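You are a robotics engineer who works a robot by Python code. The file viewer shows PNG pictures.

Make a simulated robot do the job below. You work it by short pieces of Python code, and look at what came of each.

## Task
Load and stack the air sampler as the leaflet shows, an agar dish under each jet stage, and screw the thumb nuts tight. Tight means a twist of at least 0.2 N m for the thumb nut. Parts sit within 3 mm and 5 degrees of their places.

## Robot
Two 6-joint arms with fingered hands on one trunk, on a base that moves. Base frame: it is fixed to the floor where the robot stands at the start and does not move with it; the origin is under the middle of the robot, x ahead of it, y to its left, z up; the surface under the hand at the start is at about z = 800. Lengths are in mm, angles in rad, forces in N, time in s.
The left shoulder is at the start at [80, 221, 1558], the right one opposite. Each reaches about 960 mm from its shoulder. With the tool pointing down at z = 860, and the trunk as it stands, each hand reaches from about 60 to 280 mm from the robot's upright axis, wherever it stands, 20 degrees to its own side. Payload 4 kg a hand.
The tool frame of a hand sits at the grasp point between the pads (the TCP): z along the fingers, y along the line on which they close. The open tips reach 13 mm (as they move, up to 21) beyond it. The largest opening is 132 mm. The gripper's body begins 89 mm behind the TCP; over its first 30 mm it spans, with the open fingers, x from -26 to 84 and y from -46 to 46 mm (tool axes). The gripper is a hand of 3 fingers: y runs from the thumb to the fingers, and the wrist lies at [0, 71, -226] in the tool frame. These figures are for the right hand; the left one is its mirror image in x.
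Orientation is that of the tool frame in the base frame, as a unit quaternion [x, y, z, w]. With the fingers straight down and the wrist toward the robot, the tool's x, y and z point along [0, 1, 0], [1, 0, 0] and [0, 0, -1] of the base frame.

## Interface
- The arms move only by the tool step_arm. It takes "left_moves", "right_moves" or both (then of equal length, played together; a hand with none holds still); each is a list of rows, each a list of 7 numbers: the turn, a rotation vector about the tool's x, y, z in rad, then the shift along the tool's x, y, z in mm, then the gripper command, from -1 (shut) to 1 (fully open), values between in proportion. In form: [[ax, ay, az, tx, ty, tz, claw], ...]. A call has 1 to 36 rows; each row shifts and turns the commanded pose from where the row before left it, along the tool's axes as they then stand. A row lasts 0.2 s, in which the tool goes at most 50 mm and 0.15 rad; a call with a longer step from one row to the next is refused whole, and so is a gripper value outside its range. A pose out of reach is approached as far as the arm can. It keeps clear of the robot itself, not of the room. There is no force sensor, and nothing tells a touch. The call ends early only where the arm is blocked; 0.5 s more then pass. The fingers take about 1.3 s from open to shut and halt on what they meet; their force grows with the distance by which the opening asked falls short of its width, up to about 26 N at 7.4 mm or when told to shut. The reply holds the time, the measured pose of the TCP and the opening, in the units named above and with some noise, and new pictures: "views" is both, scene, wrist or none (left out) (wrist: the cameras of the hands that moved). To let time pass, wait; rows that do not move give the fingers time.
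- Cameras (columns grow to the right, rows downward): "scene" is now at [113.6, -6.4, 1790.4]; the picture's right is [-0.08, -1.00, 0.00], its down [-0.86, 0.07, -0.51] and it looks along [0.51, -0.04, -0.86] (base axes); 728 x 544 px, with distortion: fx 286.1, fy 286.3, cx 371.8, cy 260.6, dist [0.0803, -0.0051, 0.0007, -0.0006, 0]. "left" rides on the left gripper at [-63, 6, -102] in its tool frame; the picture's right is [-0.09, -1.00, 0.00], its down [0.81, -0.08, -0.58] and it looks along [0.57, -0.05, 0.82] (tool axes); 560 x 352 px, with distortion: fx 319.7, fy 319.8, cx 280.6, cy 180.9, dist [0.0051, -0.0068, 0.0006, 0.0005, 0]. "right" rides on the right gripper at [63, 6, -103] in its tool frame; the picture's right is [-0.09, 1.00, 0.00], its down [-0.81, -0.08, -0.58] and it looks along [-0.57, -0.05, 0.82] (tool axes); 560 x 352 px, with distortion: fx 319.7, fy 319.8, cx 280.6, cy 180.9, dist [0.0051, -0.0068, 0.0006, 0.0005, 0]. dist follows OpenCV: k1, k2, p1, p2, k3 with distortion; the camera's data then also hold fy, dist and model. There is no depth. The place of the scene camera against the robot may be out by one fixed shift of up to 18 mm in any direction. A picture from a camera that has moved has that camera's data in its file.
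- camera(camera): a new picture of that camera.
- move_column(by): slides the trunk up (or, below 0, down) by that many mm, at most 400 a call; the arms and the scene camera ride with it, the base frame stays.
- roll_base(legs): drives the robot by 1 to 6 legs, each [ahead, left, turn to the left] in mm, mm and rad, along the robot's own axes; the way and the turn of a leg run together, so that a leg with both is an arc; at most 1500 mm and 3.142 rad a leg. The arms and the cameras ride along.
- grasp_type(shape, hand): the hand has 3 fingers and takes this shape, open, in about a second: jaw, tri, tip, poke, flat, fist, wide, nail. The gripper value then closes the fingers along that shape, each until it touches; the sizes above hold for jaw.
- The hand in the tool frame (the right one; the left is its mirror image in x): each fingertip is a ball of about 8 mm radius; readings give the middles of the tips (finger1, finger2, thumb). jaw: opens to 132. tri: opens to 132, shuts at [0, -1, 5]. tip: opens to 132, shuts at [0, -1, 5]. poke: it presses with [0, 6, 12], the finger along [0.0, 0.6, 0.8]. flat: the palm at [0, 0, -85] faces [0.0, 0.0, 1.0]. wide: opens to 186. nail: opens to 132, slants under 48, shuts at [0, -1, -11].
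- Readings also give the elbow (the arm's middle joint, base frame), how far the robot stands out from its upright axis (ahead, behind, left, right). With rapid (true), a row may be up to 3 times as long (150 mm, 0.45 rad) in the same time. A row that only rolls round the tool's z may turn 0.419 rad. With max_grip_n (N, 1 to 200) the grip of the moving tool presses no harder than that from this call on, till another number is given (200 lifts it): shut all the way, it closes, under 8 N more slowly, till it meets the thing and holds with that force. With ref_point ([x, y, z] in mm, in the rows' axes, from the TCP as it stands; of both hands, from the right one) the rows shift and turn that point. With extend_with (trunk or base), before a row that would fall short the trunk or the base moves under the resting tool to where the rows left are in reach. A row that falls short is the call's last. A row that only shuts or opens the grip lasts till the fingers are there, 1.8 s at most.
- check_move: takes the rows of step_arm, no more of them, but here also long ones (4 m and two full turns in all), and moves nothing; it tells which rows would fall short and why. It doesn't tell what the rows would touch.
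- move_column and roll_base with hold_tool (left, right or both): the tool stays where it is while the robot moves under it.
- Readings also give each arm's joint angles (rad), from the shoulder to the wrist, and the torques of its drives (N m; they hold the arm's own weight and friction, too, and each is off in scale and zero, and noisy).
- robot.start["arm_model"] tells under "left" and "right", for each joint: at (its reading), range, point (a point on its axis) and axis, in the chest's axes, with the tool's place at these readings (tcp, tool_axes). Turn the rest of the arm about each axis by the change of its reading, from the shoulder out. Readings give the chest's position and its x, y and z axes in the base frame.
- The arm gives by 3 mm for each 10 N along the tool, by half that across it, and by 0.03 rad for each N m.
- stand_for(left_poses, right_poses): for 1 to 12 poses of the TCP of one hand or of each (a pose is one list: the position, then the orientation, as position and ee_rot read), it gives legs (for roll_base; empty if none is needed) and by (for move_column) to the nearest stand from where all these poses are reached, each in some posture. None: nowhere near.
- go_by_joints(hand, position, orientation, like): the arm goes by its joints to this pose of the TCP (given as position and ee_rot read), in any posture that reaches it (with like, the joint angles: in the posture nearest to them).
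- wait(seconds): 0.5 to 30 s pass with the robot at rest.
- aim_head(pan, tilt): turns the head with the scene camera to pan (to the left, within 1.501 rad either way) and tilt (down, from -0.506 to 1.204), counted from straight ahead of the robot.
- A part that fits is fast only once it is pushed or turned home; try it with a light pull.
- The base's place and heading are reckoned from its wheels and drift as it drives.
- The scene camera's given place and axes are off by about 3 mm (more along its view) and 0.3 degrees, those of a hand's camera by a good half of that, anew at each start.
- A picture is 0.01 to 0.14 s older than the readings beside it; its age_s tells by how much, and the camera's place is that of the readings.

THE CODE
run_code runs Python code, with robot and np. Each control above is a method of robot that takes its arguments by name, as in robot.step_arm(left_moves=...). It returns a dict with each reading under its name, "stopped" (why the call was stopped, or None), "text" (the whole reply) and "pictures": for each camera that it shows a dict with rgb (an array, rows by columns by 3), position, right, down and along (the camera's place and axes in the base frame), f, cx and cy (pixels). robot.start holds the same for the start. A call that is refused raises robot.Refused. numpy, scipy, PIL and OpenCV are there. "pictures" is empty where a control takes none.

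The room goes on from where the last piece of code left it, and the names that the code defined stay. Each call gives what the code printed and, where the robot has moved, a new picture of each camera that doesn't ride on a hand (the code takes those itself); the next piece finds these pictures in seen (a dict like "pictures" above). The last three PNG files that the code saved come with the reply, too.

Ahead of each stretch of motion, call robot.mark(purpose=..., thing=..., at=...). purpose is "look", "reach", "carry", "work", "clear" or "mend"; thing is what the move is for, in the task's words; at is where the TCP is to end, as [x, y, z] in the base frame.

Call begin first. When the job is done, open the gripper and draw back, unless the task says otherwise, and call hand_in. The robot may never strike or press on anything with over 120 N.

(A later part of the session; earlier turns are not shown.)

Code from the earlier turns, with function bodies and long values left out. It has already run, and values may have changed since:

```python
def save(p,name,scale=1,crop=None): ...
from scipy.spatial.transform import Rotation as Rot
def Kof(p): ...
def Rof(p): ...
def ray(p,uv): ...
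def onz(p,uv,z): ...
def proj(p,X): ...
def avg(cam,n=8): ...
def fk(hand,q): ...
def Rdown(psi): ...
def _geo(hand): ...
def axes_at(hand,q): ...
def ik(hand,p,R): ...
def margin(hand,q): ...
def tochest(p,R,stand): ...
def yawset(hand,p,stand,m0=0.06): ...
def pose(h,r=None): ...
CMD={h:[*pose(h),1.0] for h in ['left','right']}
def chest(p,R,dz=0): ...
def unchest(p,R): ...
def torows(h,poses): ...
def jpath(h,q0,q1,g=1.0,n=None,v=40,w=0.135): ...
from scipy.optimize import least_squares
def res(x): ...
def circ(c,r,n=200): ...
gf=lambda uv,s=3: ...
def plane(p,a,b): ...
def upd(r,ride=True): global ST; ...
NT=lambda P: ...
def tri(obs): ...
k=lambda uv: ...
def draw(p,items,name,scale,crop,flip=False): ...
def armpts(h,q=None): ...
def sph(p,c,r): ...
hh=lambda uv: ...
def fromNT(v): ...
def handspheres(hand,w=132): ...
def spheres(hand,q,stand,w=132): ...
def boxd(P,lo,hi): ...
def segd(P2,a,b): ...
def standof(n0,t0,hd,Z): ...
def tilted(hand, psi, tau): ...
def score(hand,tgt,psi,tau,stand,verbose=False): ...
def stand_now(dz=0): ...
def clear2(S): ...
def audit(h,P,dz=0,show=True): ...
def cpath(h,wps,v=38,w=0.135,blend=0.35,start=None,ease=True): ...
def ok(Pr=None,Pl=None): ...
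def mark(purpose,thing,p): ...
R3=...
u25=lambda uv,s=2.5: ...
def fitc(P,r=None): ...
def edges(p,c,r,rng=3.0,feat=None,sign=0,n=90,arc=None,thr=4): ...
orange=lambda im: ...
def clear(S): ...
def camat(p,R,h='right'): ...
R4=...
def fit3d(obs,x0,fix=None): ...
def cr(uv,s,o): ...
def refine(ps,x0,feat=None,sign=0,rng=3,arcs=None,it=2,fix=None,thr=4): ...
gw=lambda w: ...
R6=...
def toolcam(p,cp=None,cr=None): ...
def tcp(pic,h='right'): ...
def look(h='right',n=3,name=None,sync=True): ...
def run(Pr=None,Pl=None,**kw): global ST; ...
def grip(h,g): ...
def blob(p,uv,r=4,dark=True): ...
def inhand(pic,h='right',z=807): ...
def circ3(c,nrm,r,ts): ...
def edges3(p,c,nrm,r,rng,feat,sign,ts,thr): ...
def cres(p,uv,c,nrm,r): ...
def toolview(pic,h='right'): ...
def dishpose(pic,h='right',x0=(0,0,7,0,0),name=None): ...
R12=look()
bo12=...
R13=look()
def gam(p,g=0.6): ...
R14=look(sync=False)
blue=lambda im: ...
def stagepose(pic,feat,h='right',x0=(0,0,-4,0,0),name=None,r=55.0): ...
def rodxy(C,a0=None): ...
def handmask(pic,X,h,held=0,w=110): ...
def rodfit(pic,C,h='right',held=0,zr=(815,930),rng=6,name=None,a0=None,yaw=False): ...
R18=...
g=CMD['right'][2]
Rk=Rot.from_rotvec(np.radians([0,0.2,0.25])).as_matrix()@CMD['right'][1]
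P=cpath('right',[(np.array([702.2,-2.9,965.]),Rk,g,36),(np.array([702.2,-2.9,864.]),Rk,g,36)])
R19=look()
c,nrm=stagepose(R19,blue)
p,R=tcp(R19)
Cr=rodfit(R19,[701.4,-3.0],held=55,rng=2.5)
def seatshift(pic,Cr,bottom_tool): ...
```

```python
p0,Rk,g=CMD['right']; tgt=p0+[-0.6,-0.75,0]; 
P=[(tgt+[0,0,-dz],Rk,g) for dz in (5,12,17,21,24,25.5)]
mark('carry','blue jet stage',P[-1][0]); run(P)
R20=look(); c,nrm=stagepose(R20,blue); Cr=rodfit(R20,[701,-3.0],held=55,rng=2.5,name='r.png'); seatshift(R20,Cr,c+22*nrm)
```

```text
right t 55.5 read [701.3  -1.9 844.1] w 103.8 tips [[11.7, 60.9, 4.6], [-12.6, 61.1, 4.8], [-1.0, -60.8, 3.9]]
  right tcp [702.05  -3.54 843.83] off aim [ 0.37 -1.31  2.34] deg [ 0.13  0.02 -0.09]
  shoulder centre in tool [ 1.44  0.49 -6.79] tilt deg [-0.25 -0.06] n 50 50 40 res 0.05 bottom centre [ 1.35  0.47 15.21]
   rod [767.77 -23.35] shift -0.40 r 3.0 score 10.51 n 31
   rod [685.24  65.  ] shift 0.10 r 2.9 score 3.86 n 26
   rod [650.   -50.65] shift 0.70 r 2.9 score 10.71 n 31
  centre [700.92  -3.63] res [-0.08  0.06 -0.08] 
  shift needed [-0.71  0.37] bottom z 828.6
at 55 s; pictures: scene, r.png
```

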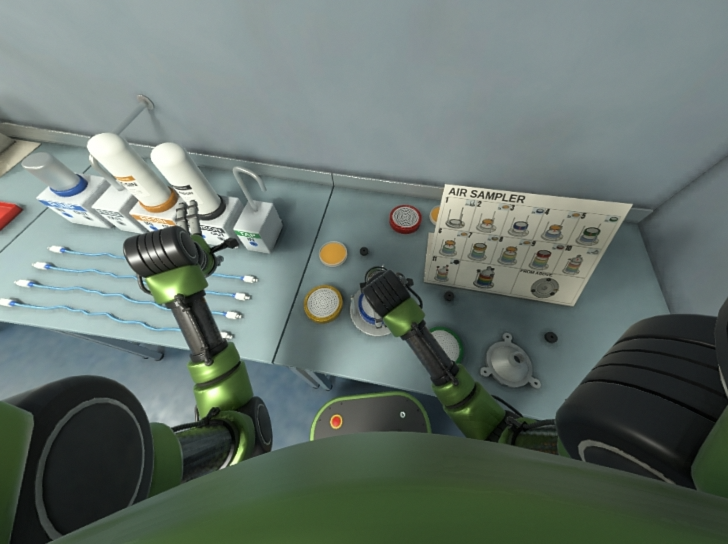

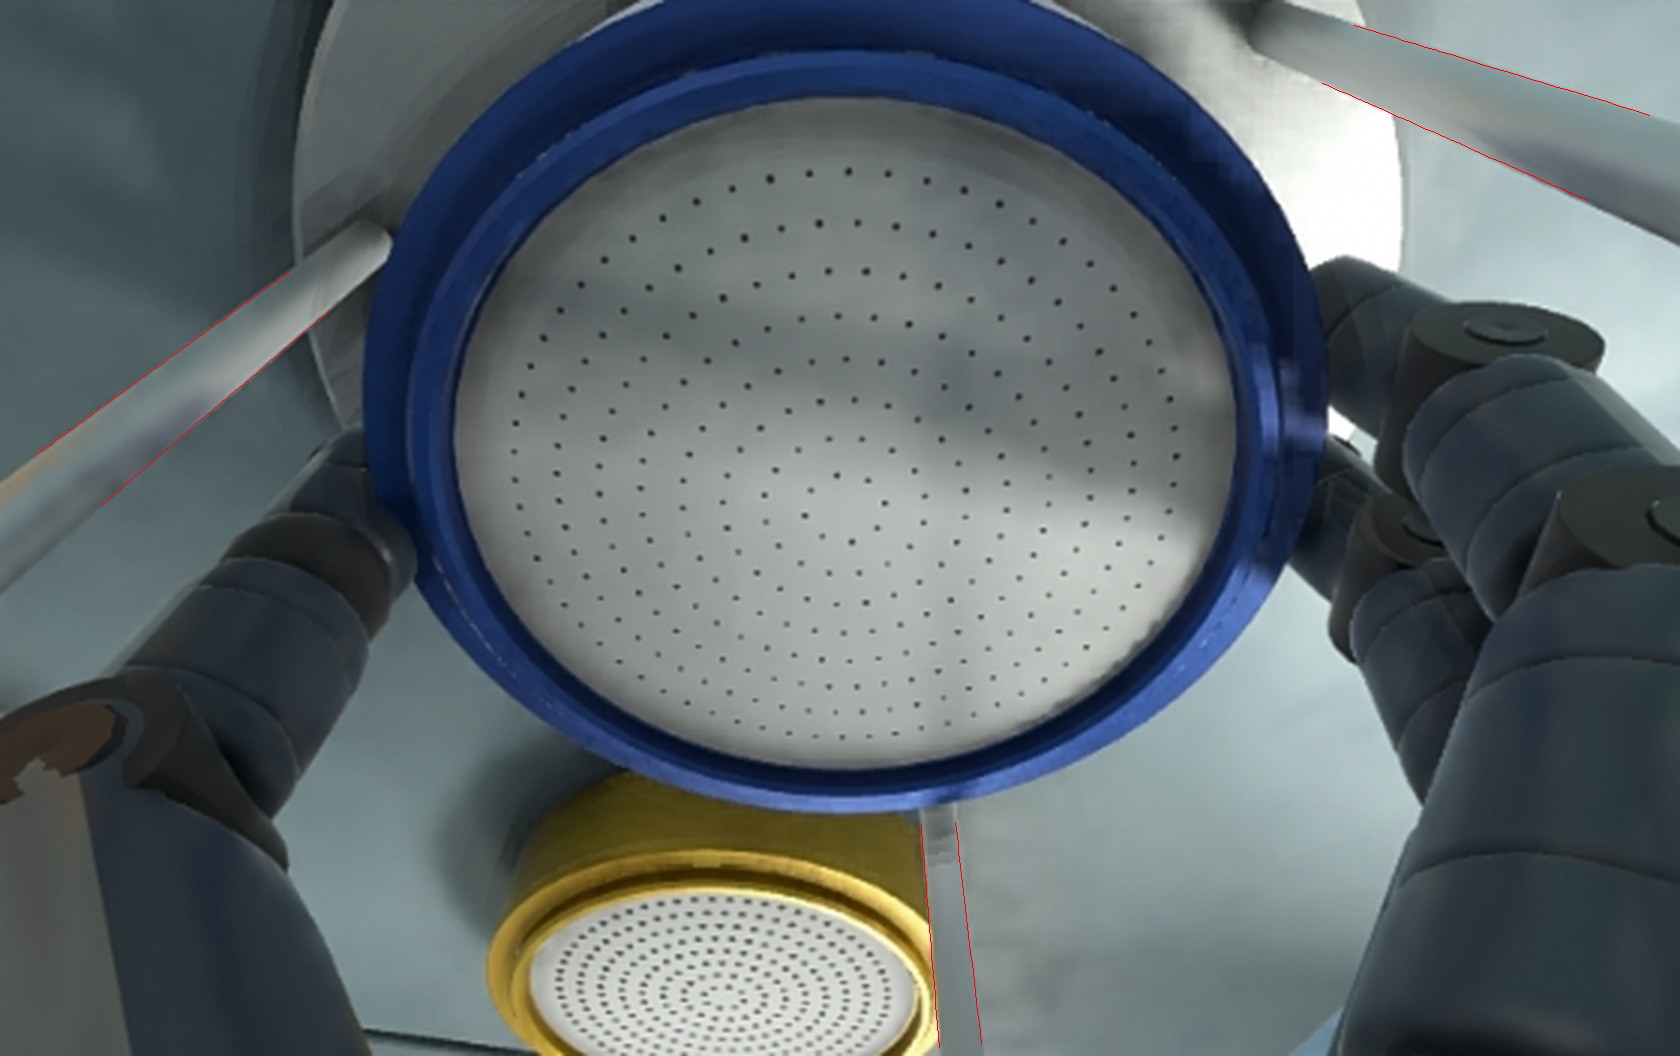

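```python
def circfit_masked(pic,C,z,r,h='right',held=0,rng=3,feat=None,sign=0,thr=2,fix=None,arc=(0,360),name=None):
    x=np.array([C[0],C[1],z,r],float)
    for rg in (rng,1.5):
        uv=edges(pic,x[:3],x[3],rg,feat,sign,n=240,arc=arc,thr=thr); X=onz(pic,uv,x[2])
        keep=handmask(pic,X,h,held)
        for c in rodxy(C):
            d=X[:,:2]-pic['position'][:2]; v=c-pic['position'][:2]; D=np.linalg.norm(v); keep&=~((abs(d@np.array([-v[1],v[0]])/D)/np.linalg.norm(d,axis=1)*D<5)&(d@v>0))
        uv=uv[keep]; x,e=fit3d([(pic,uv)],x,fix)
    if name: draw(pic,[(onz(pic,[u],x[2]),'red') for u in uv]+[(circ(x[:3],x[3]),'cyan')],name,3,(0,0,560,352))
    return x,round(e,2),len(uv)
for nm,pic,C,held in [('R12',R12,(701.0,-2.9),45),('R13',R13,(700.2,-2.6),45),('R14',R14,(701.4,-3.6),0),('R19',R19,(700.76,-2.82),55),('R20',R20,(700.92,-3.63),55)]:
    print(nm,circfit_masked(gam(pic,0.8),C,811,80,held=held,sign=-1,fix={0:C[0],1:C[1],3:80},name='a.png' if nm=='R13' else 'b.png' if nm=='R20' else None), circfit_masked(gam(pic,0.8),C,811,80,held=held,sign=-1,fix={3:80})[0])
print('boss R13',circfit_masked(gam(R13),(700.2,-2.6),823,56,held=45,arc=(190,350),fix={0:700.2,1:-2.6}))
print('boss R12',fit3d([(R12,bo12)],[701,-2.9,823,56],{0:701.2,1:-2.9}))
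p,R=tcp(R20); print('blue shoulder at r=56: z',p[2]+6.79-(102.5-6.79)/55)
```

```text
R12 (array([701.  ,  -2.9 , 811.91,  80.  ]), 1.11, 38) [701.9   -3.84 810.43  80.  ]
R13 (array([700.2 ,  -2.6 , 811.82,  80.  ]), 1.4, 51) [700.96  -3.23 811.75  80.  ]
R14 (array([701.4 ,  -3.6 , 809.54,  80.  ]), 0.34, 139) [702.06  -4.19 810.69  80.  ]
R19 (array([700.76,  -2.82, 812.19,  80.  ]), 2.14, 25) [701.77  -3.13 813.18  80.  ]
R20 (array([700.92,  -3.63, 813.32,  80.  ]), 0.65, 29) [701.51  -4.25 812.12  80.  ]
boss R13 (array([700.2 ,  -2.6 , 825.49,  55.5 ]), 0.49, 101)
boss R12 (array([701.2 ,  -2.9 , 822.07,  55.86]), 0.3358489364393039)
blue shoulder at r=56: z 848.8762427190642
at 55 s; pictures: a.png, b.png
```

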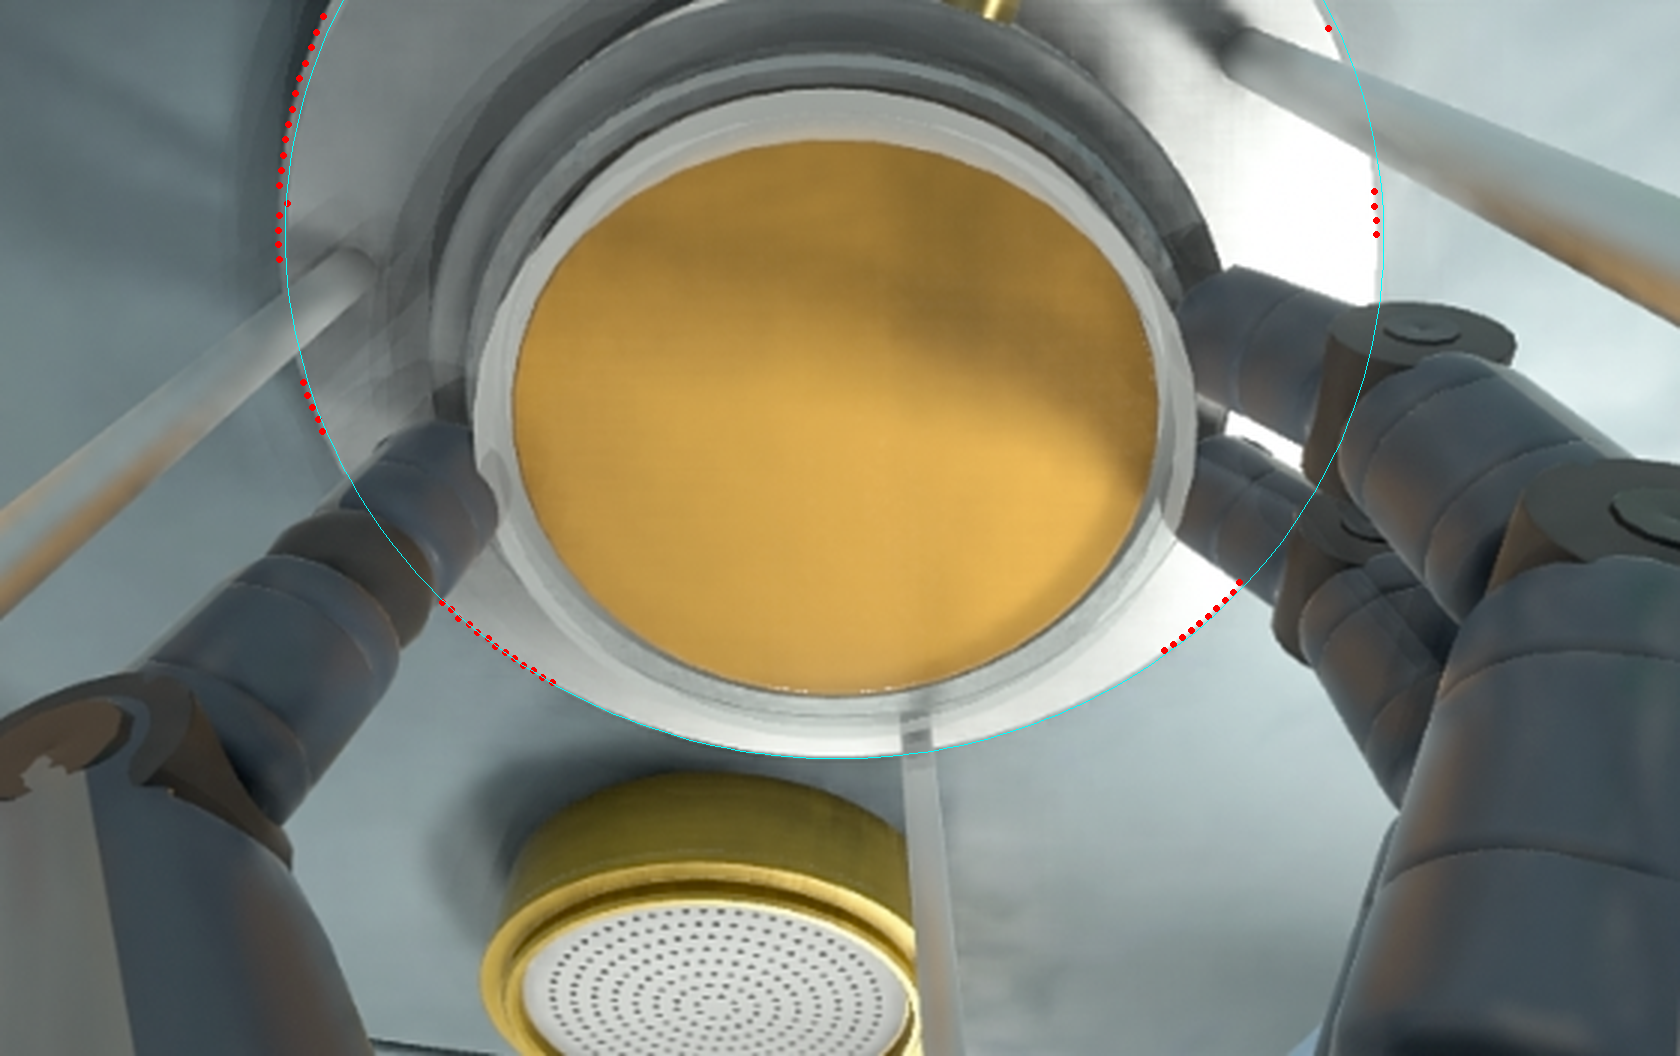

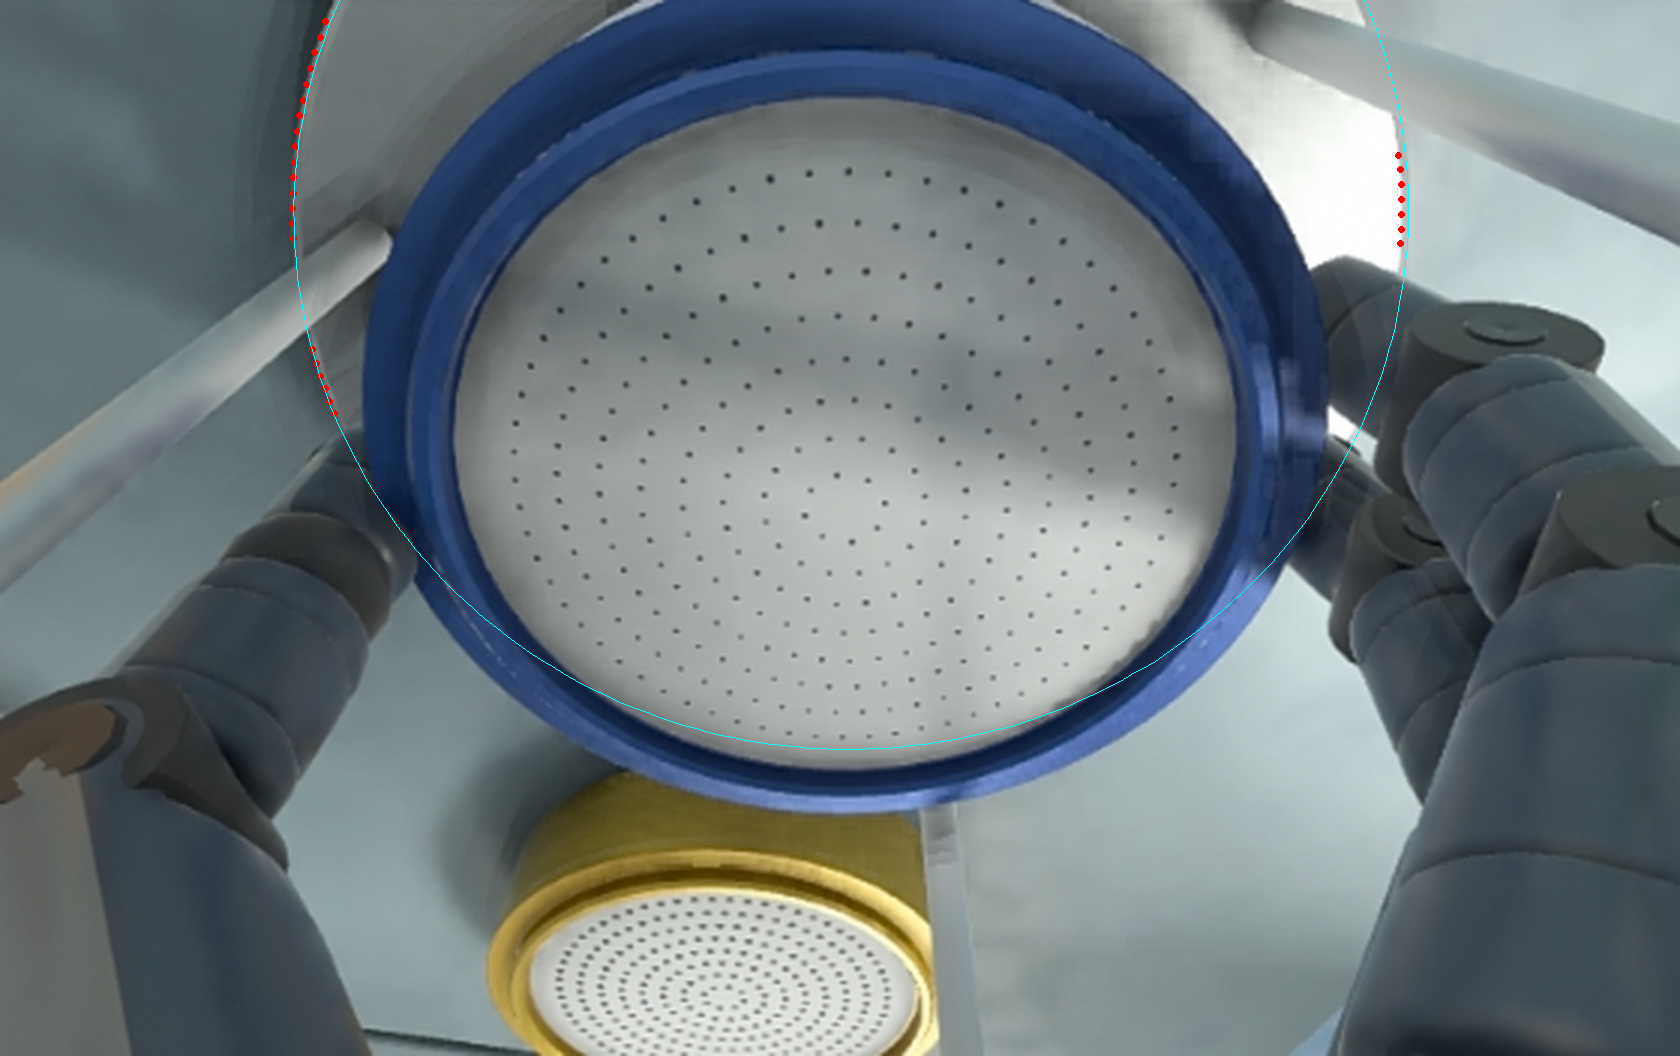

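```python
p0,Rk,g=CMD['right']
P=[(p0,Rk,gw(118))]+cpath('right',[(np.array([701.3,-3.5,980.]),Rdown(186),gw(118),40)],start=(p0,Rk,gw(118)))
audit('right',P); mark('clear','blue jet stage',P[-1][0]); run(P)
R21=look(sync=False); save(R21,'a.png',2.5)
DL=np.array([903,123.5,815.])
P=cpath('right',[(np.array([840,85,978.]),Rdown(186),gw(106),45),(DL+[0,0,50],Rdown(186),gw(102),40)]); m,wst=audit('right',P)
if m>0.03 and min(wst.values())>12 and ok(P):
    mark('reach','agar dish',P[-1][0]); run(P)
    R22=look(name='r.png'); print(refine([R22],[*DL[:2],807,41.9],orange,-1,5,thr=8,fix={3:41.9}))
print('blue',refine([R21],[701,-4,849,55],blue,-1,4,arcs=[(-10,190)],fix={3:55}),rodfit(R21,[701,-3.5],zr=(850,930),rng=3))
```

```text
right 7 rows; joint margin 0.19 (j4) max dq 0.11 {'rods': 9, 'table': 34}
right t 58.4 read [698.6  -2.3 975.7] w 116.7 tips [[12.5, 67.1, 4.8], [-12.1, 66.8, 5.3], [-0.2, -68.1, 3.8]]
  right tcp [700.03  -2.74 976.4 ] off aim [-1.27  0.76 -3.6 ] deg [-0.18 -0.08 -0.09]
right 9 rows; joint margin 0.19 (j7) max dq 0.15 {'rods': 30, 'table': 55}
right t 60.7 read [899.4 122.5 863.7] w 102.0 tips [[11.5, 58.2, 4.7], [-12.3, 59.1, 5.5], [-0.5, -59.7, 3.5]]
  right tcp [900.72 122.95 863.27] off aim [-2.28 -0.55 -1.73] deg [-0.3  -0.02 -0.09]
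(array([901.56, 123.45, 806.86,  41.9 ]), 0.2, [90])
   rod [767.77 -23.85] shift 0.50 r 3.0 score 8.33 n 54
   rod [685.24  64.5 ] shift -0.40 r 3.1 score 3.23 n 54
  centre [701.31  -2.72] res [-0.  0.] 
blue (array([702.35,  -4.3 , 850.84,  55.  ]), 0.05, [90]) [701.31  -2.72]
at 61 s; pictures: scene, a.png, r.png
```

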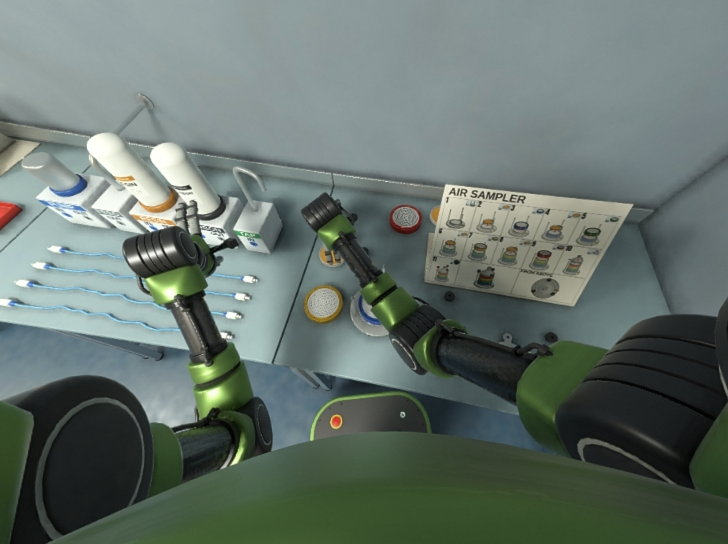

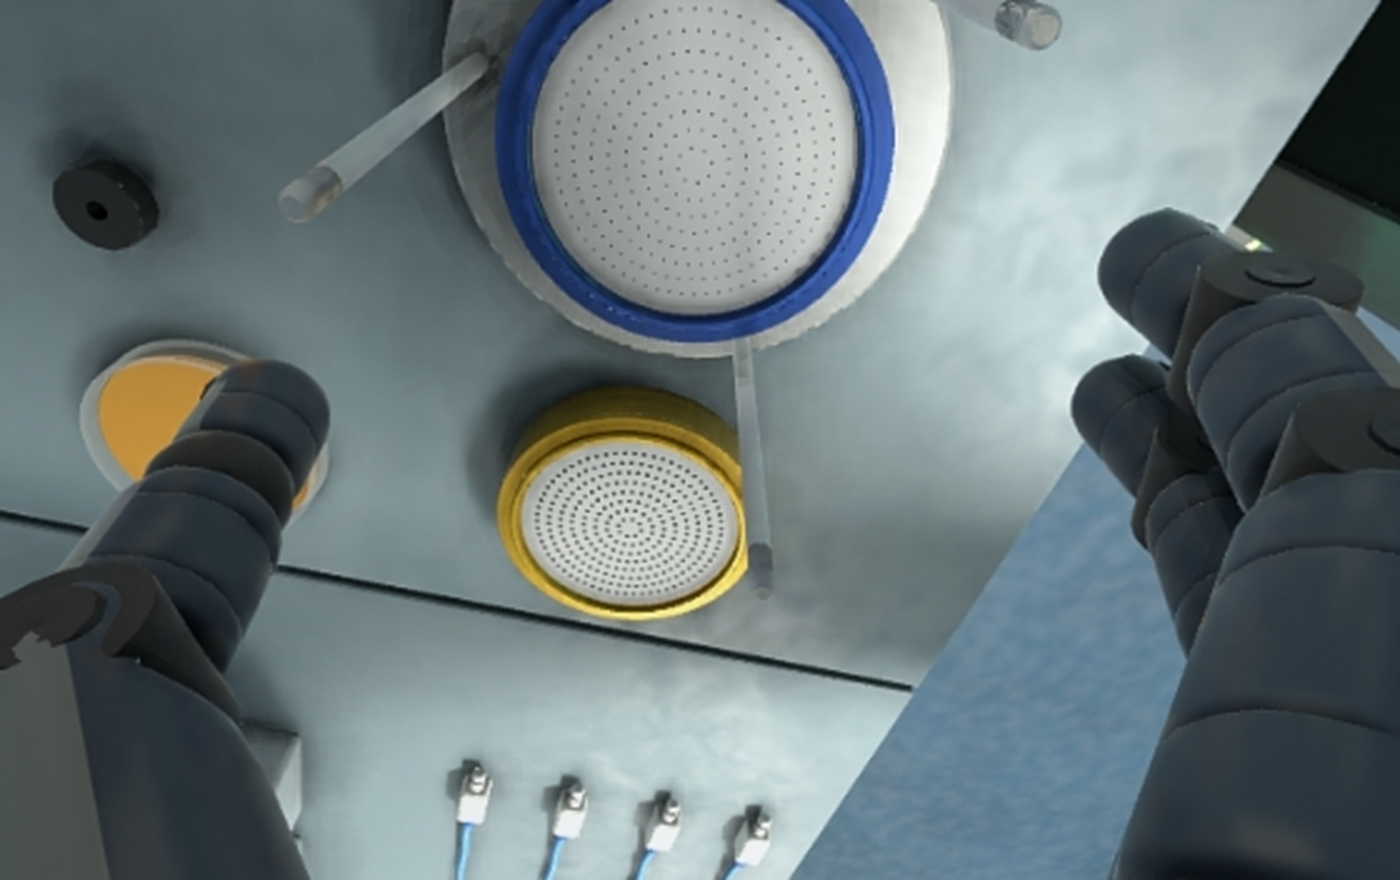

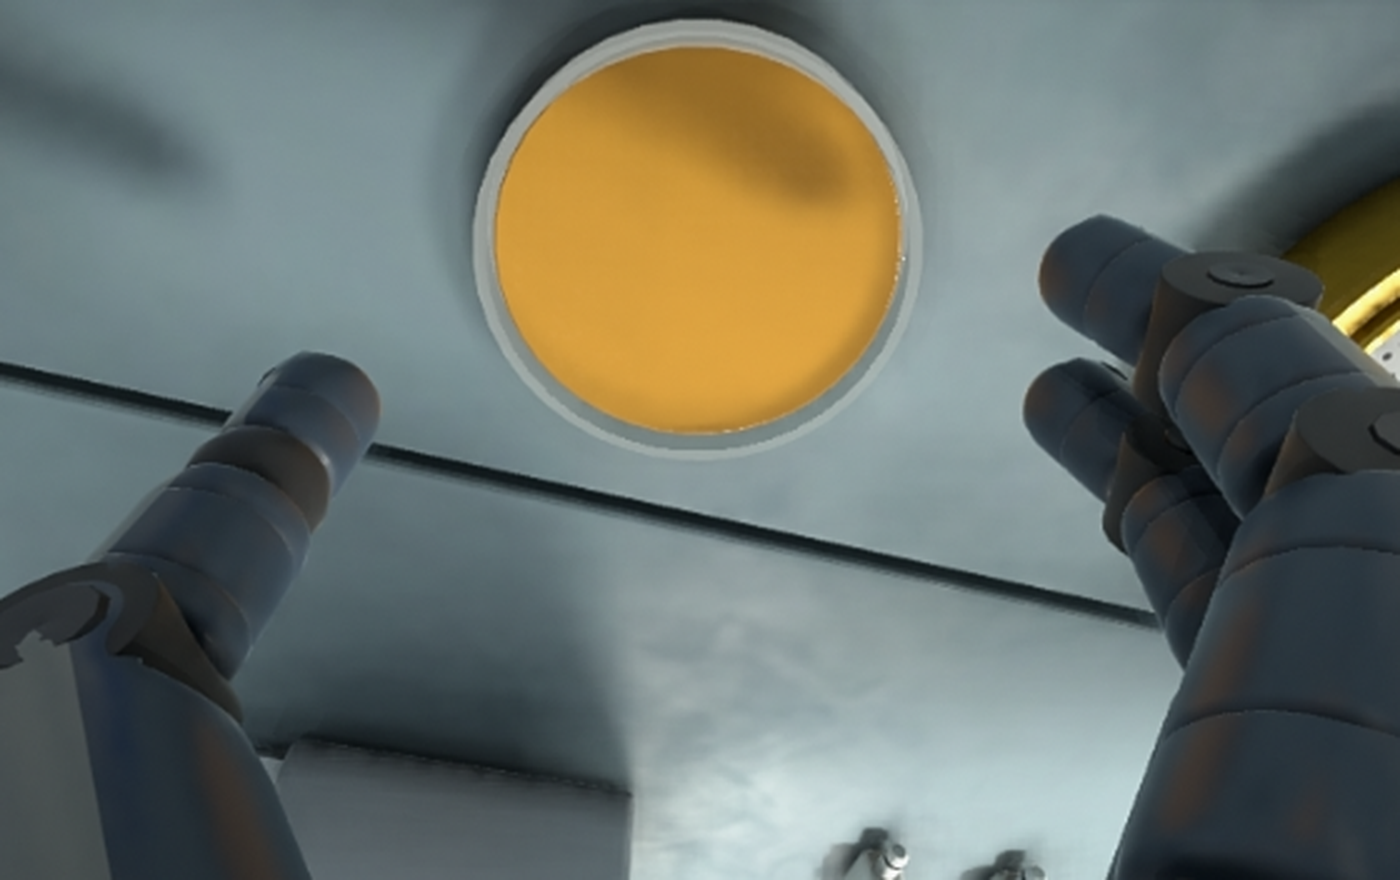

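```python
yellow=lambda im:(im[...,0]+im[...,1])/2-im[...,2]
red=lambda im:im[...,0]-(im[...,1]+im[...,2])/2
green=lambda im:im[...,1]-(im[...,0]+im[...,2])/2
def stageh(pic,c,feat,rr=55):
    az=np.degrees(np.arctan2(*(np.array(c[:2])-pic['position'][:2])[::-1]))
    x=np.array([*c[:2],822.,800.])
    for rg in (5,2,1.5):
        u1=edges(pic,[x[0],x[1],x[2]],rr,rg,feat,-1,arc=(az-75,az+75),thr=5); u2=edges(pic,[x[0],x[1],x[3]],rr,rg,feat,-1,arc=(az+115,az+245),thr=3)
        def f(x): return np.r_[np.hypot(*(onz(pic,u1,x[2])[:,:2]-x[:2]).T)-rr,np.hypot(*(onz(pic,u2,x[3])[:,:2]-x[:2]).T)-rr]
        s=least_squares(f,x,loss='soft_l1',f_scale=0.2); x=s.x
    return x,round(x[2]-x[3],2),len(u1),len(u2),round(np.median(abs(s.fun)),2)
Y0=onz(R14,u25((634,511)),822)[0]; print(Y0)
for nm,pic in [('R14',R14),('R21',R21)]: print(nm,'yellow',stageh(pic,Y0,yellow))
for nm,pic in [('R4',R4),('R3',R3),('R6',R6)]: print(nm,'blue',stageh(pic,(1042.5,34.5),blue))
for nm,pic,C in [('R14',R14,(701.4,-3.6)),('R21',R21,(701.3,-2.7))]: print(nm,'plate',circfit_masked(gam(pic,0.8),C,811,80,sign=-1,fix={3:80}))
for nm,pic,uv in [('R14',R14,[(322,180),(768,563),(1042,14)]),('R21',R21,[(291,206),(763,592),(1042,30)])]:
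    X=onz(pic,u25(uv),947); print(nm,'rod circle',np.linalg.norm(X-X.mean(0),axis=1).mean(),'cam z',pic['position'][2])
print('boss R14',circfit_masked(gam(R14),(701.7,-4.3),825,55,fix={3:55},name='a.png'))
```

```text
[729.01 151.29 822.  ]
R14 yellow (array([729.22, 152.43, 820.54, 796.05]), np.float64(24.48), 90, 83, np.float64(0.1))
R21 yellow (array([729.16, 152.81, 821.4 , 797.26]), np.float64(24.14), 90, 80, np.float64(0.1))
R4 blue (array([1044.49,   35.34,  819.74,  797.85]), np.float64(21.89), 90, 79, np.float64(0.1))
R3 blue (array([1042.09,   36.82,  819.81,  797.  ]), np.float64(22.81), 39, 88, np.float64(0.16))
R6 blue (array([1044.57,   35.57,  819.28,  796.61]), np.float64(22.68), 10, 90, np.float64(0.15))
R14 plate (array([702.06,  -4.19, 810.69,  80.  ]), 0.21, 140)
R21 plate (array([702.16,  -3.  , 811.09,  80.  ]), 0.21, 142)
R14 rod circle 69.5427399333899 cam z 1086.6
R21 rod circle 69.6902742195878 cam z 1079.1
boss R14 (array([701.8 ,  -4.27, 824.92,  55.  ]), 0.13, 147)
at 61 s; pictures: a.png
```

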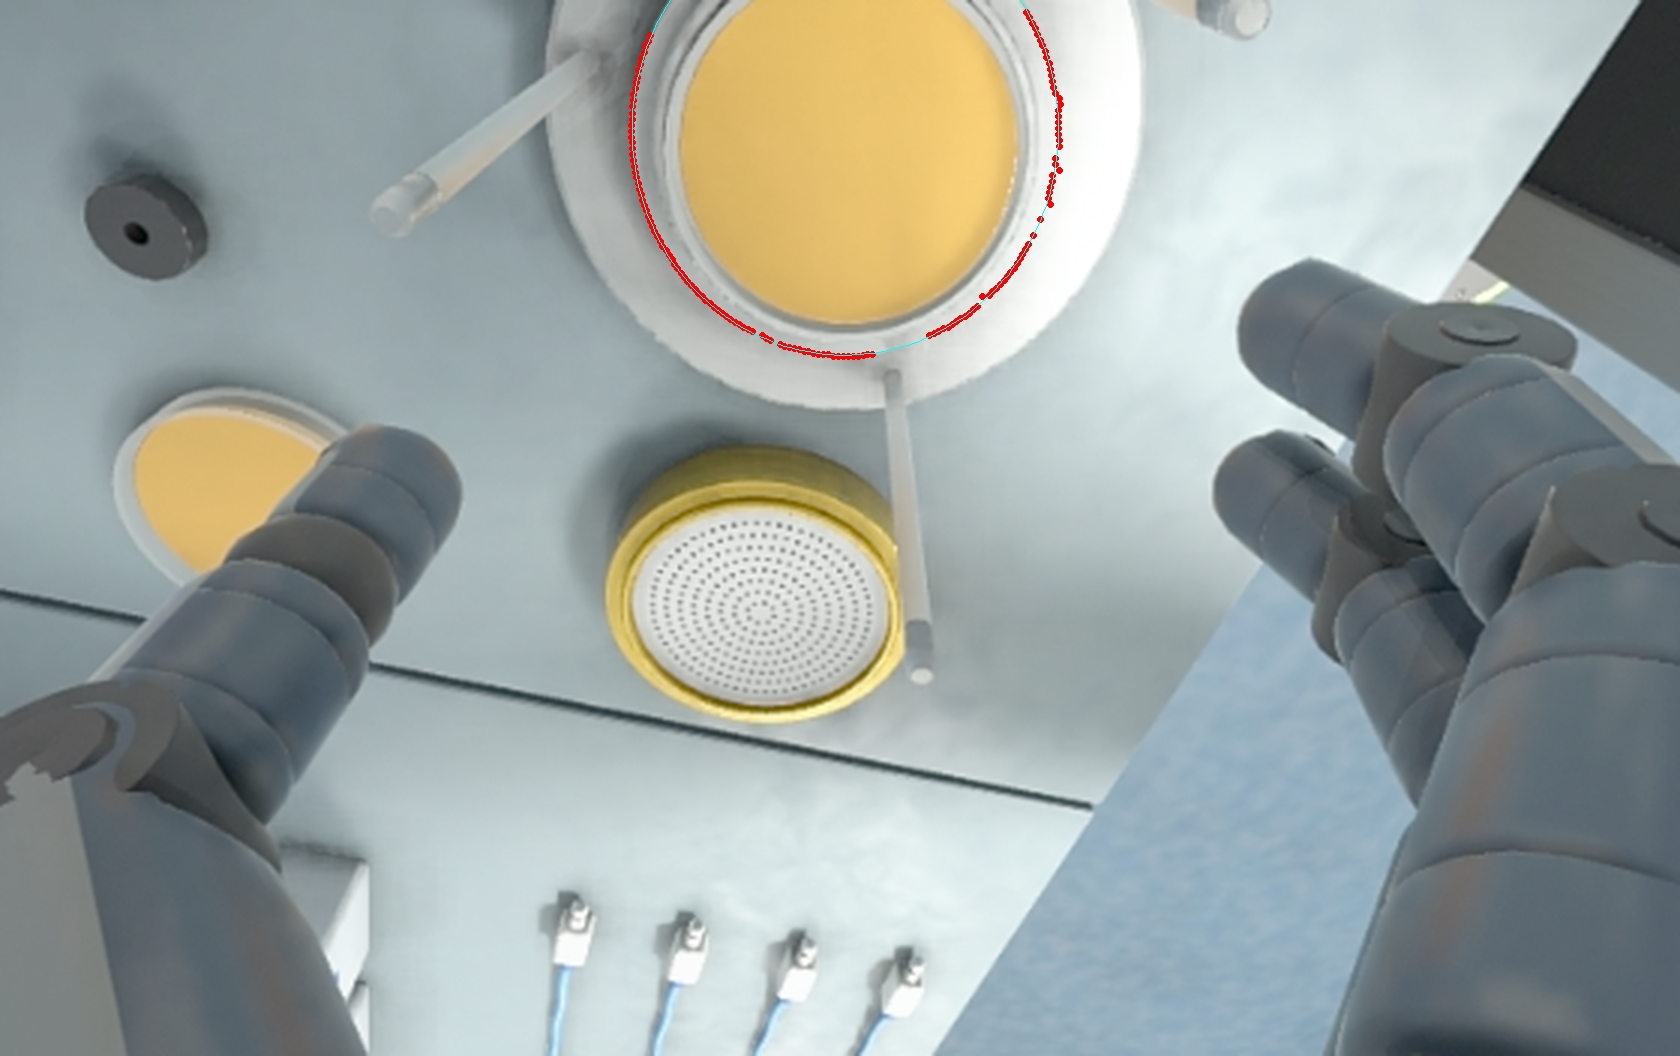

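```python
G=np.array([901.5,123.4,813.6]); Rk=Rot.from_rotvec(np.radians([0.15,0,0])).as_matrix()@CMD['right'][1]
P=cpath('right',[(G+[0,0,20],Rk,gw(102)),(G,Rk,gw(102),12)]); m,wst=audit('right',P)
mark('reach','agar dish',G); run(P+[(G,Rk,gw(84))])
R23=look(sync=False,name='a.png'); c,nrm=dishpose(R23)
if abs(c[0])<3 and abs(c[1])<3:
    P=cpath('right',[(G+[-3,-2,30],Rk,gw(84),15)])
    mark('carry','agar dish',P[-1][0]); run(P)
    R24=look(sync=False,name='r.png'); dishpose(R24)
```

```text
right 5 rows; joint margin 0.36 (j7) max dq 0.04 {'rods': 37, 'table': 4}
right t 63.0 read [902.4 125.3 813.3] w 86.9 tips [[13.0, 53.5, 5.9], [-12.2, 52.6, 4.6], [0.2, -52.3, 4.4]]
  right tcp [903.29 124.99 812.19] off aim [ 1.79  1.59 -1.41] deg [ 0.32  0.25 -0.02]
  agar centre in tool [1.94 1.25 5.37] tilt deg [ 1.71 -0.17] n 120 res 0.10 bottom centre [ 2.14  1.23 12.37]
right t 64.3 read [899.6 122.2 842.7] w 83.8 tips [[12.7, 51.2, 5.3], [-13.0, 51.8, 4.7], [0.0, -51.3, 4.3]]
  right tcp [900.2  122.71 841.  ] off aim [ 1.7   1.31 -2.6 ] deg [ 0.33 -0.06  0.03]
  agar centre in tool [1.93 0.96 5.69] tilt deg [ 3.18 -0.59] n 120 res 0.15 bottom centre [ 2.32  0.89 12.68]
at 64 s; pictures: scene, a.png, r.png
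```

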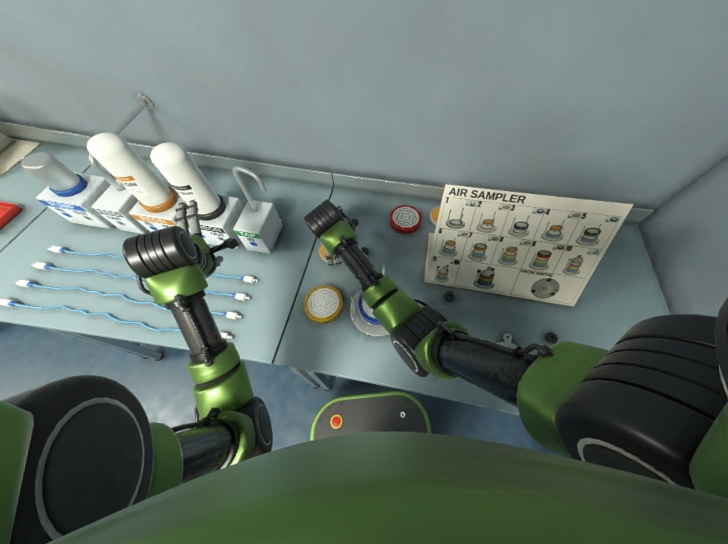

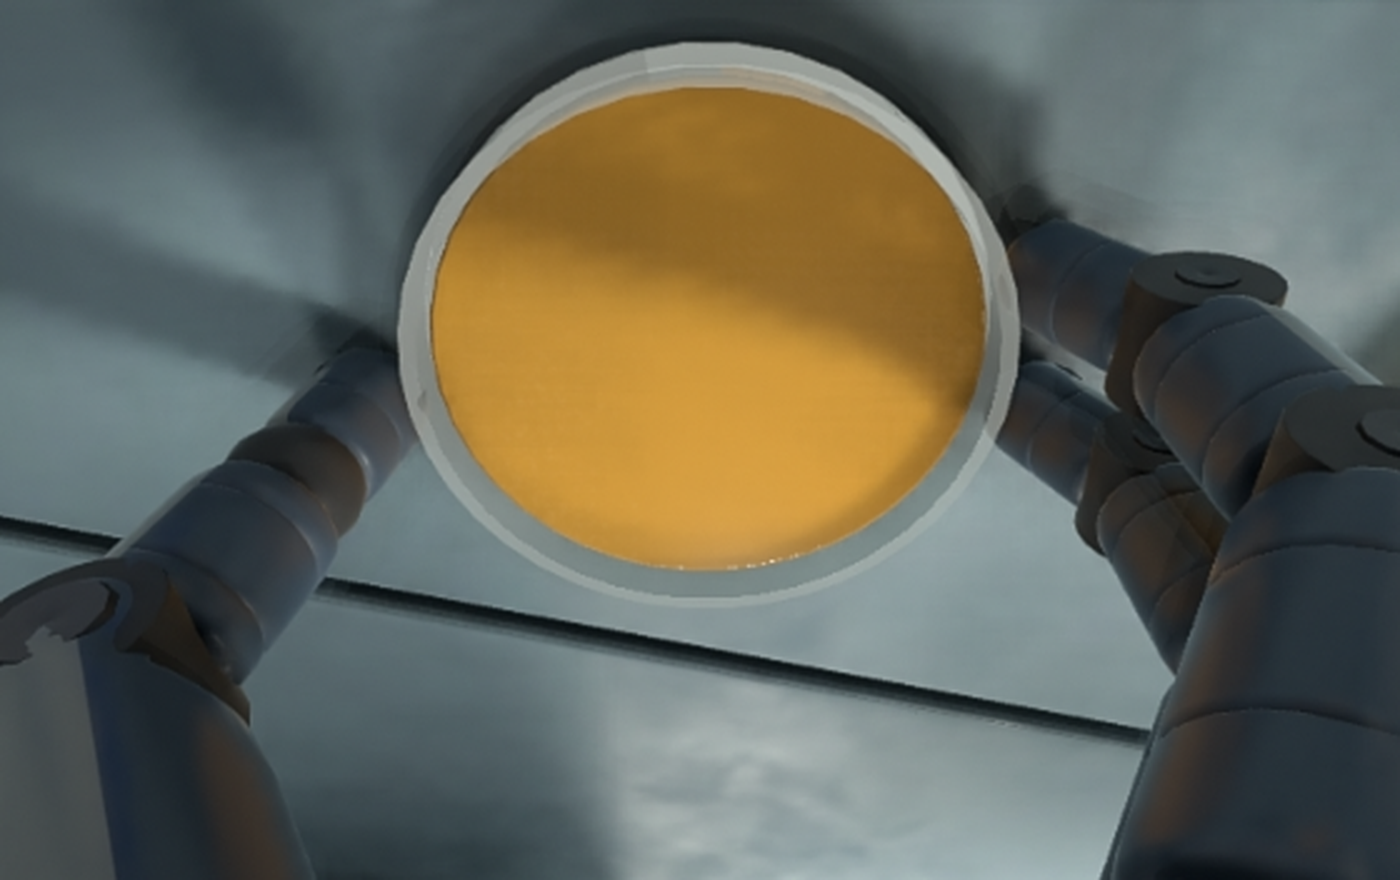

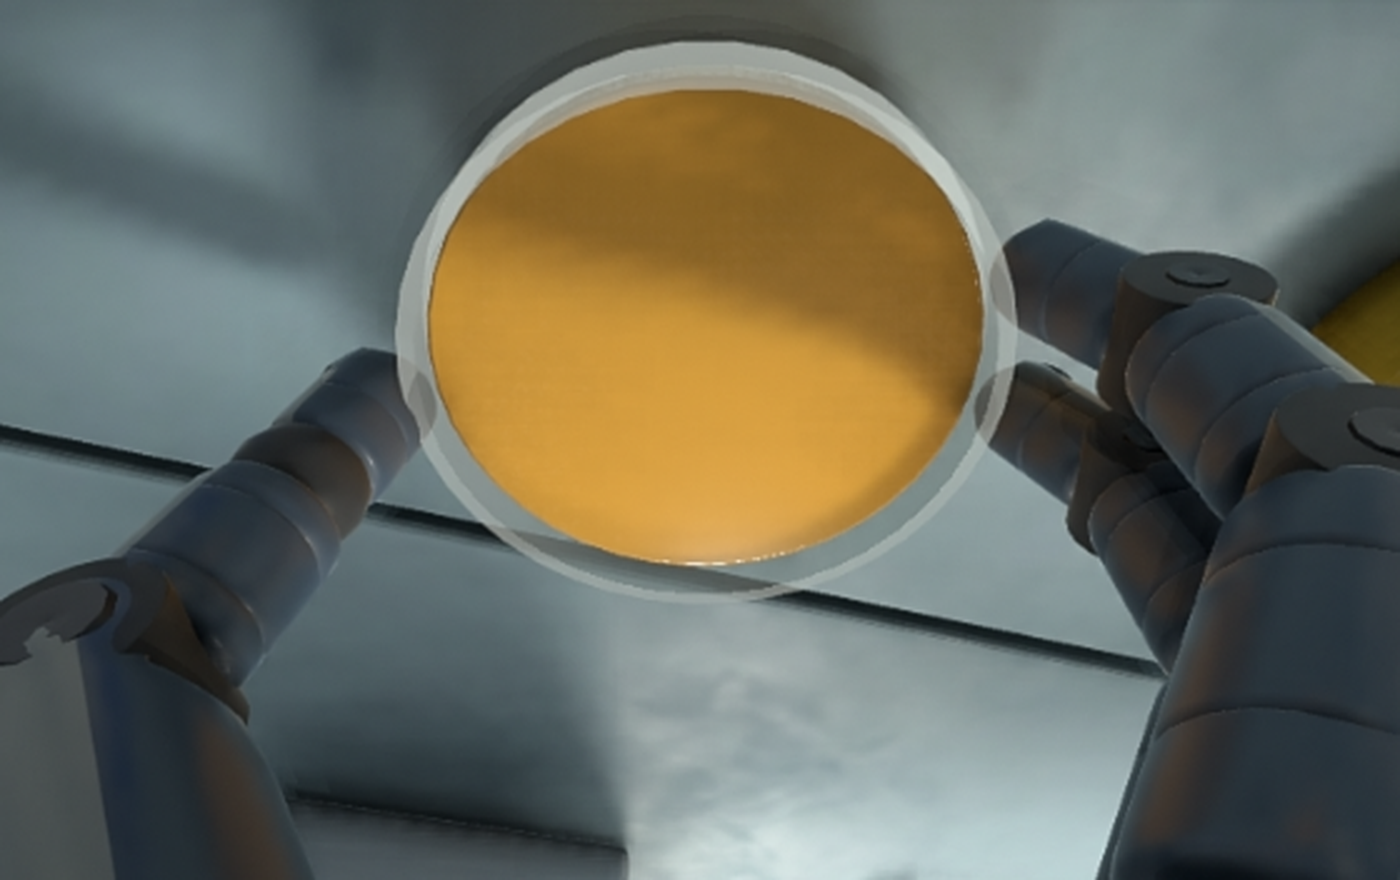

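```python
g=CMD['right'][2]; Rk=Rot.from_rotvec(np.radians([-0.25,-0.05,0])).as_matrix()@CMD['right'][1]
q=np.array([700.6,-2.6,0])
P=cpath('right',[(np.array([860,95,975.]),Rk,g,32),(q+[0,0,982],Rk,g,34),(q+[0,0,972],Rk,g,10),(q+[0,0,882],Rk,g,34)]); m,wst=audit('right',P)
for p,R,_ in P: print(p)
if m>0.03 and min(wst.values())>8 and ok(P):
    mark('carry','agar dish',P[-1][0]); run(P)
    R25=look(name='r.png'); c,nrm=dishpose(R25)
    print('blue near',circfit_masked(R25,(701.8,-4),851,55,held=45,feat=blue,sign=-1,thr=4,fix={3:55}))
    Cr=rodfit(R25,[701,-3.2],held=45,zr=(850,930),rng=3); p,R=tcp(R25); print('dish bottom',p+R@(c+7*nrm),'agar',p+R@c)
```

```text
right 16 rows; joint margin 0.19 (j7) max dq 0.11 {'rods': 16, 'table': 42}
[896.17 119.8  851.56]
[890.15 115.67 872.1 ]
[881.65 109.84 901.11]
[873.09 103.97 930.34]
[862.9   97.16 957.23]
[844.79  85.75 972.76]
[818.68  69.7  976.81]
[790.6   52.5  978.05]
[762.51  35.31 979.28]
[734.43  18.12 980.51]
[711.84   4.29 979.61]
[701.34  -2.15 969.79]
[700.6   -2.6  946.13]
[700.6   -2.6  914.13]
[700.6   -2.6  890.98]
[700.6  -2.6 882. ]
right t 68.0 read [700.7  -1.6 879.1] w 83.8 tips [[12.7, 51.2, 5.3], [-12.1, 50.6, 4.6], [0.0, -51.3, 4.3]]
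  right tcp [701.92  -2.04 879.87] off aim [ 1.32  0.56 -2.13] deg [0.27 0.02 0.05]
  agar centre in tool [1.9  0.59 6.08] tilt deg [ 3.92 -0.57] n 120 res 0.15 bottom centre [ 2.38  0.52 13.07]
blue near (array([701.49,  -3.16, 850.5 ,  55.  ]), 0.04, 40)
   rod [767.77 -23.55] shift 1.40 r 3.0 score 10.39 n 42
   rod [685.24  64.8 ] shift 0.40 r 3.0 score 5.20 n 32
   rod [650.   -50.85] shift -1.10 r 2.9 score 15.18 n 19
  centre [700.43  -1.9 ] res [ 0. -0.  0.] 
dish bottom [701.66  -4.49 866.8 ] agar [701.54  -4.   873.79]
at 68 s; pictures: scene, r.png
```

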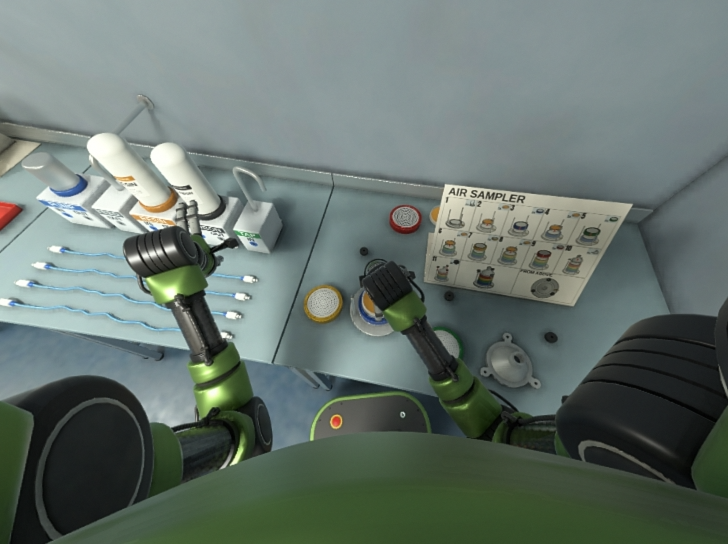

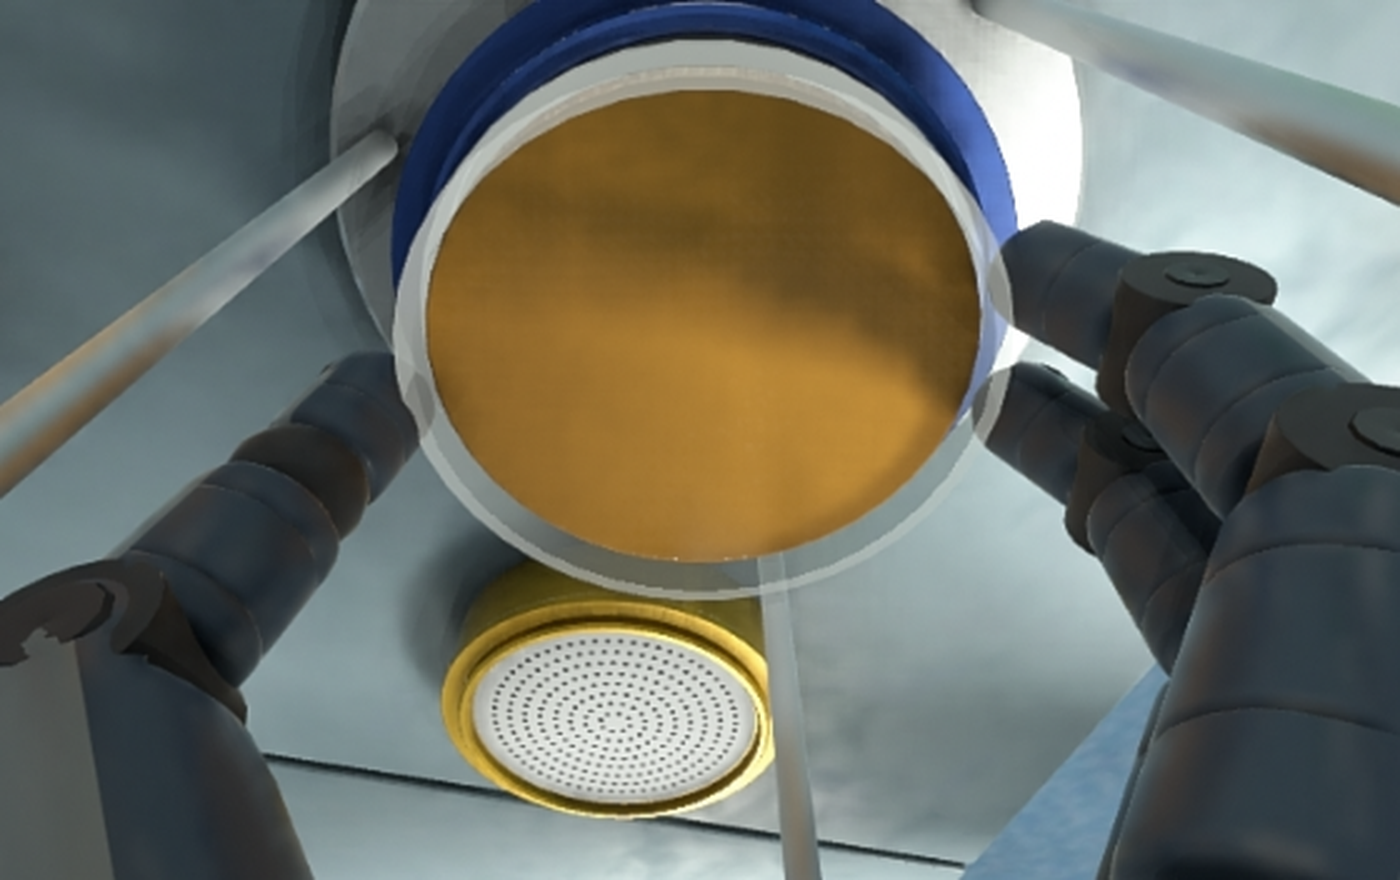

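```python
p0,Rk,g=CMD['right']; tgt=p0+[-0.15,0.85,0]
P=[(tgt+[0,0,-dz],Rk,g) for dz in (4,8,11,13)]
mark('carry','agar dish',P[-1][0]); run(P)
R26=look(name='r.png'); c,nrm=dishpose(R26)
print('blue near',circfit_masked(R26,(701.8,-4),851,55,held=45,feat=blue,sign=-1,thr=4,fix={3:55})); p,R=tcp(R26); print('dish bottom',p+R@(c+7*nrm))
```

```text
right t 69.1 read [702.2  -1.5 867.5] w 83.8 tips [[12.7, 51.2, 5.3], [-12.1, 50.6, 4.6], [0.0, -51.3, 4.3]]
  right tcp [702.91  -0.84 867.9 ] off aim [1.14 0.35 1.04] deg [-0.06 -0.09  0.07]
  agar centre in tool [1.91 0.73 5.7 ] tilt deg [ 3.97 -0.57] n 120 res 0.14 bottom centre [ 2.39  0.66 12.68]
blue near (array([701.54,  -3.13, 851.11,  55.  ]), 0.09, 43)
dish bottom [702.54  -3.32 855.23]
at 69 s; pictures: scene, r.png
```

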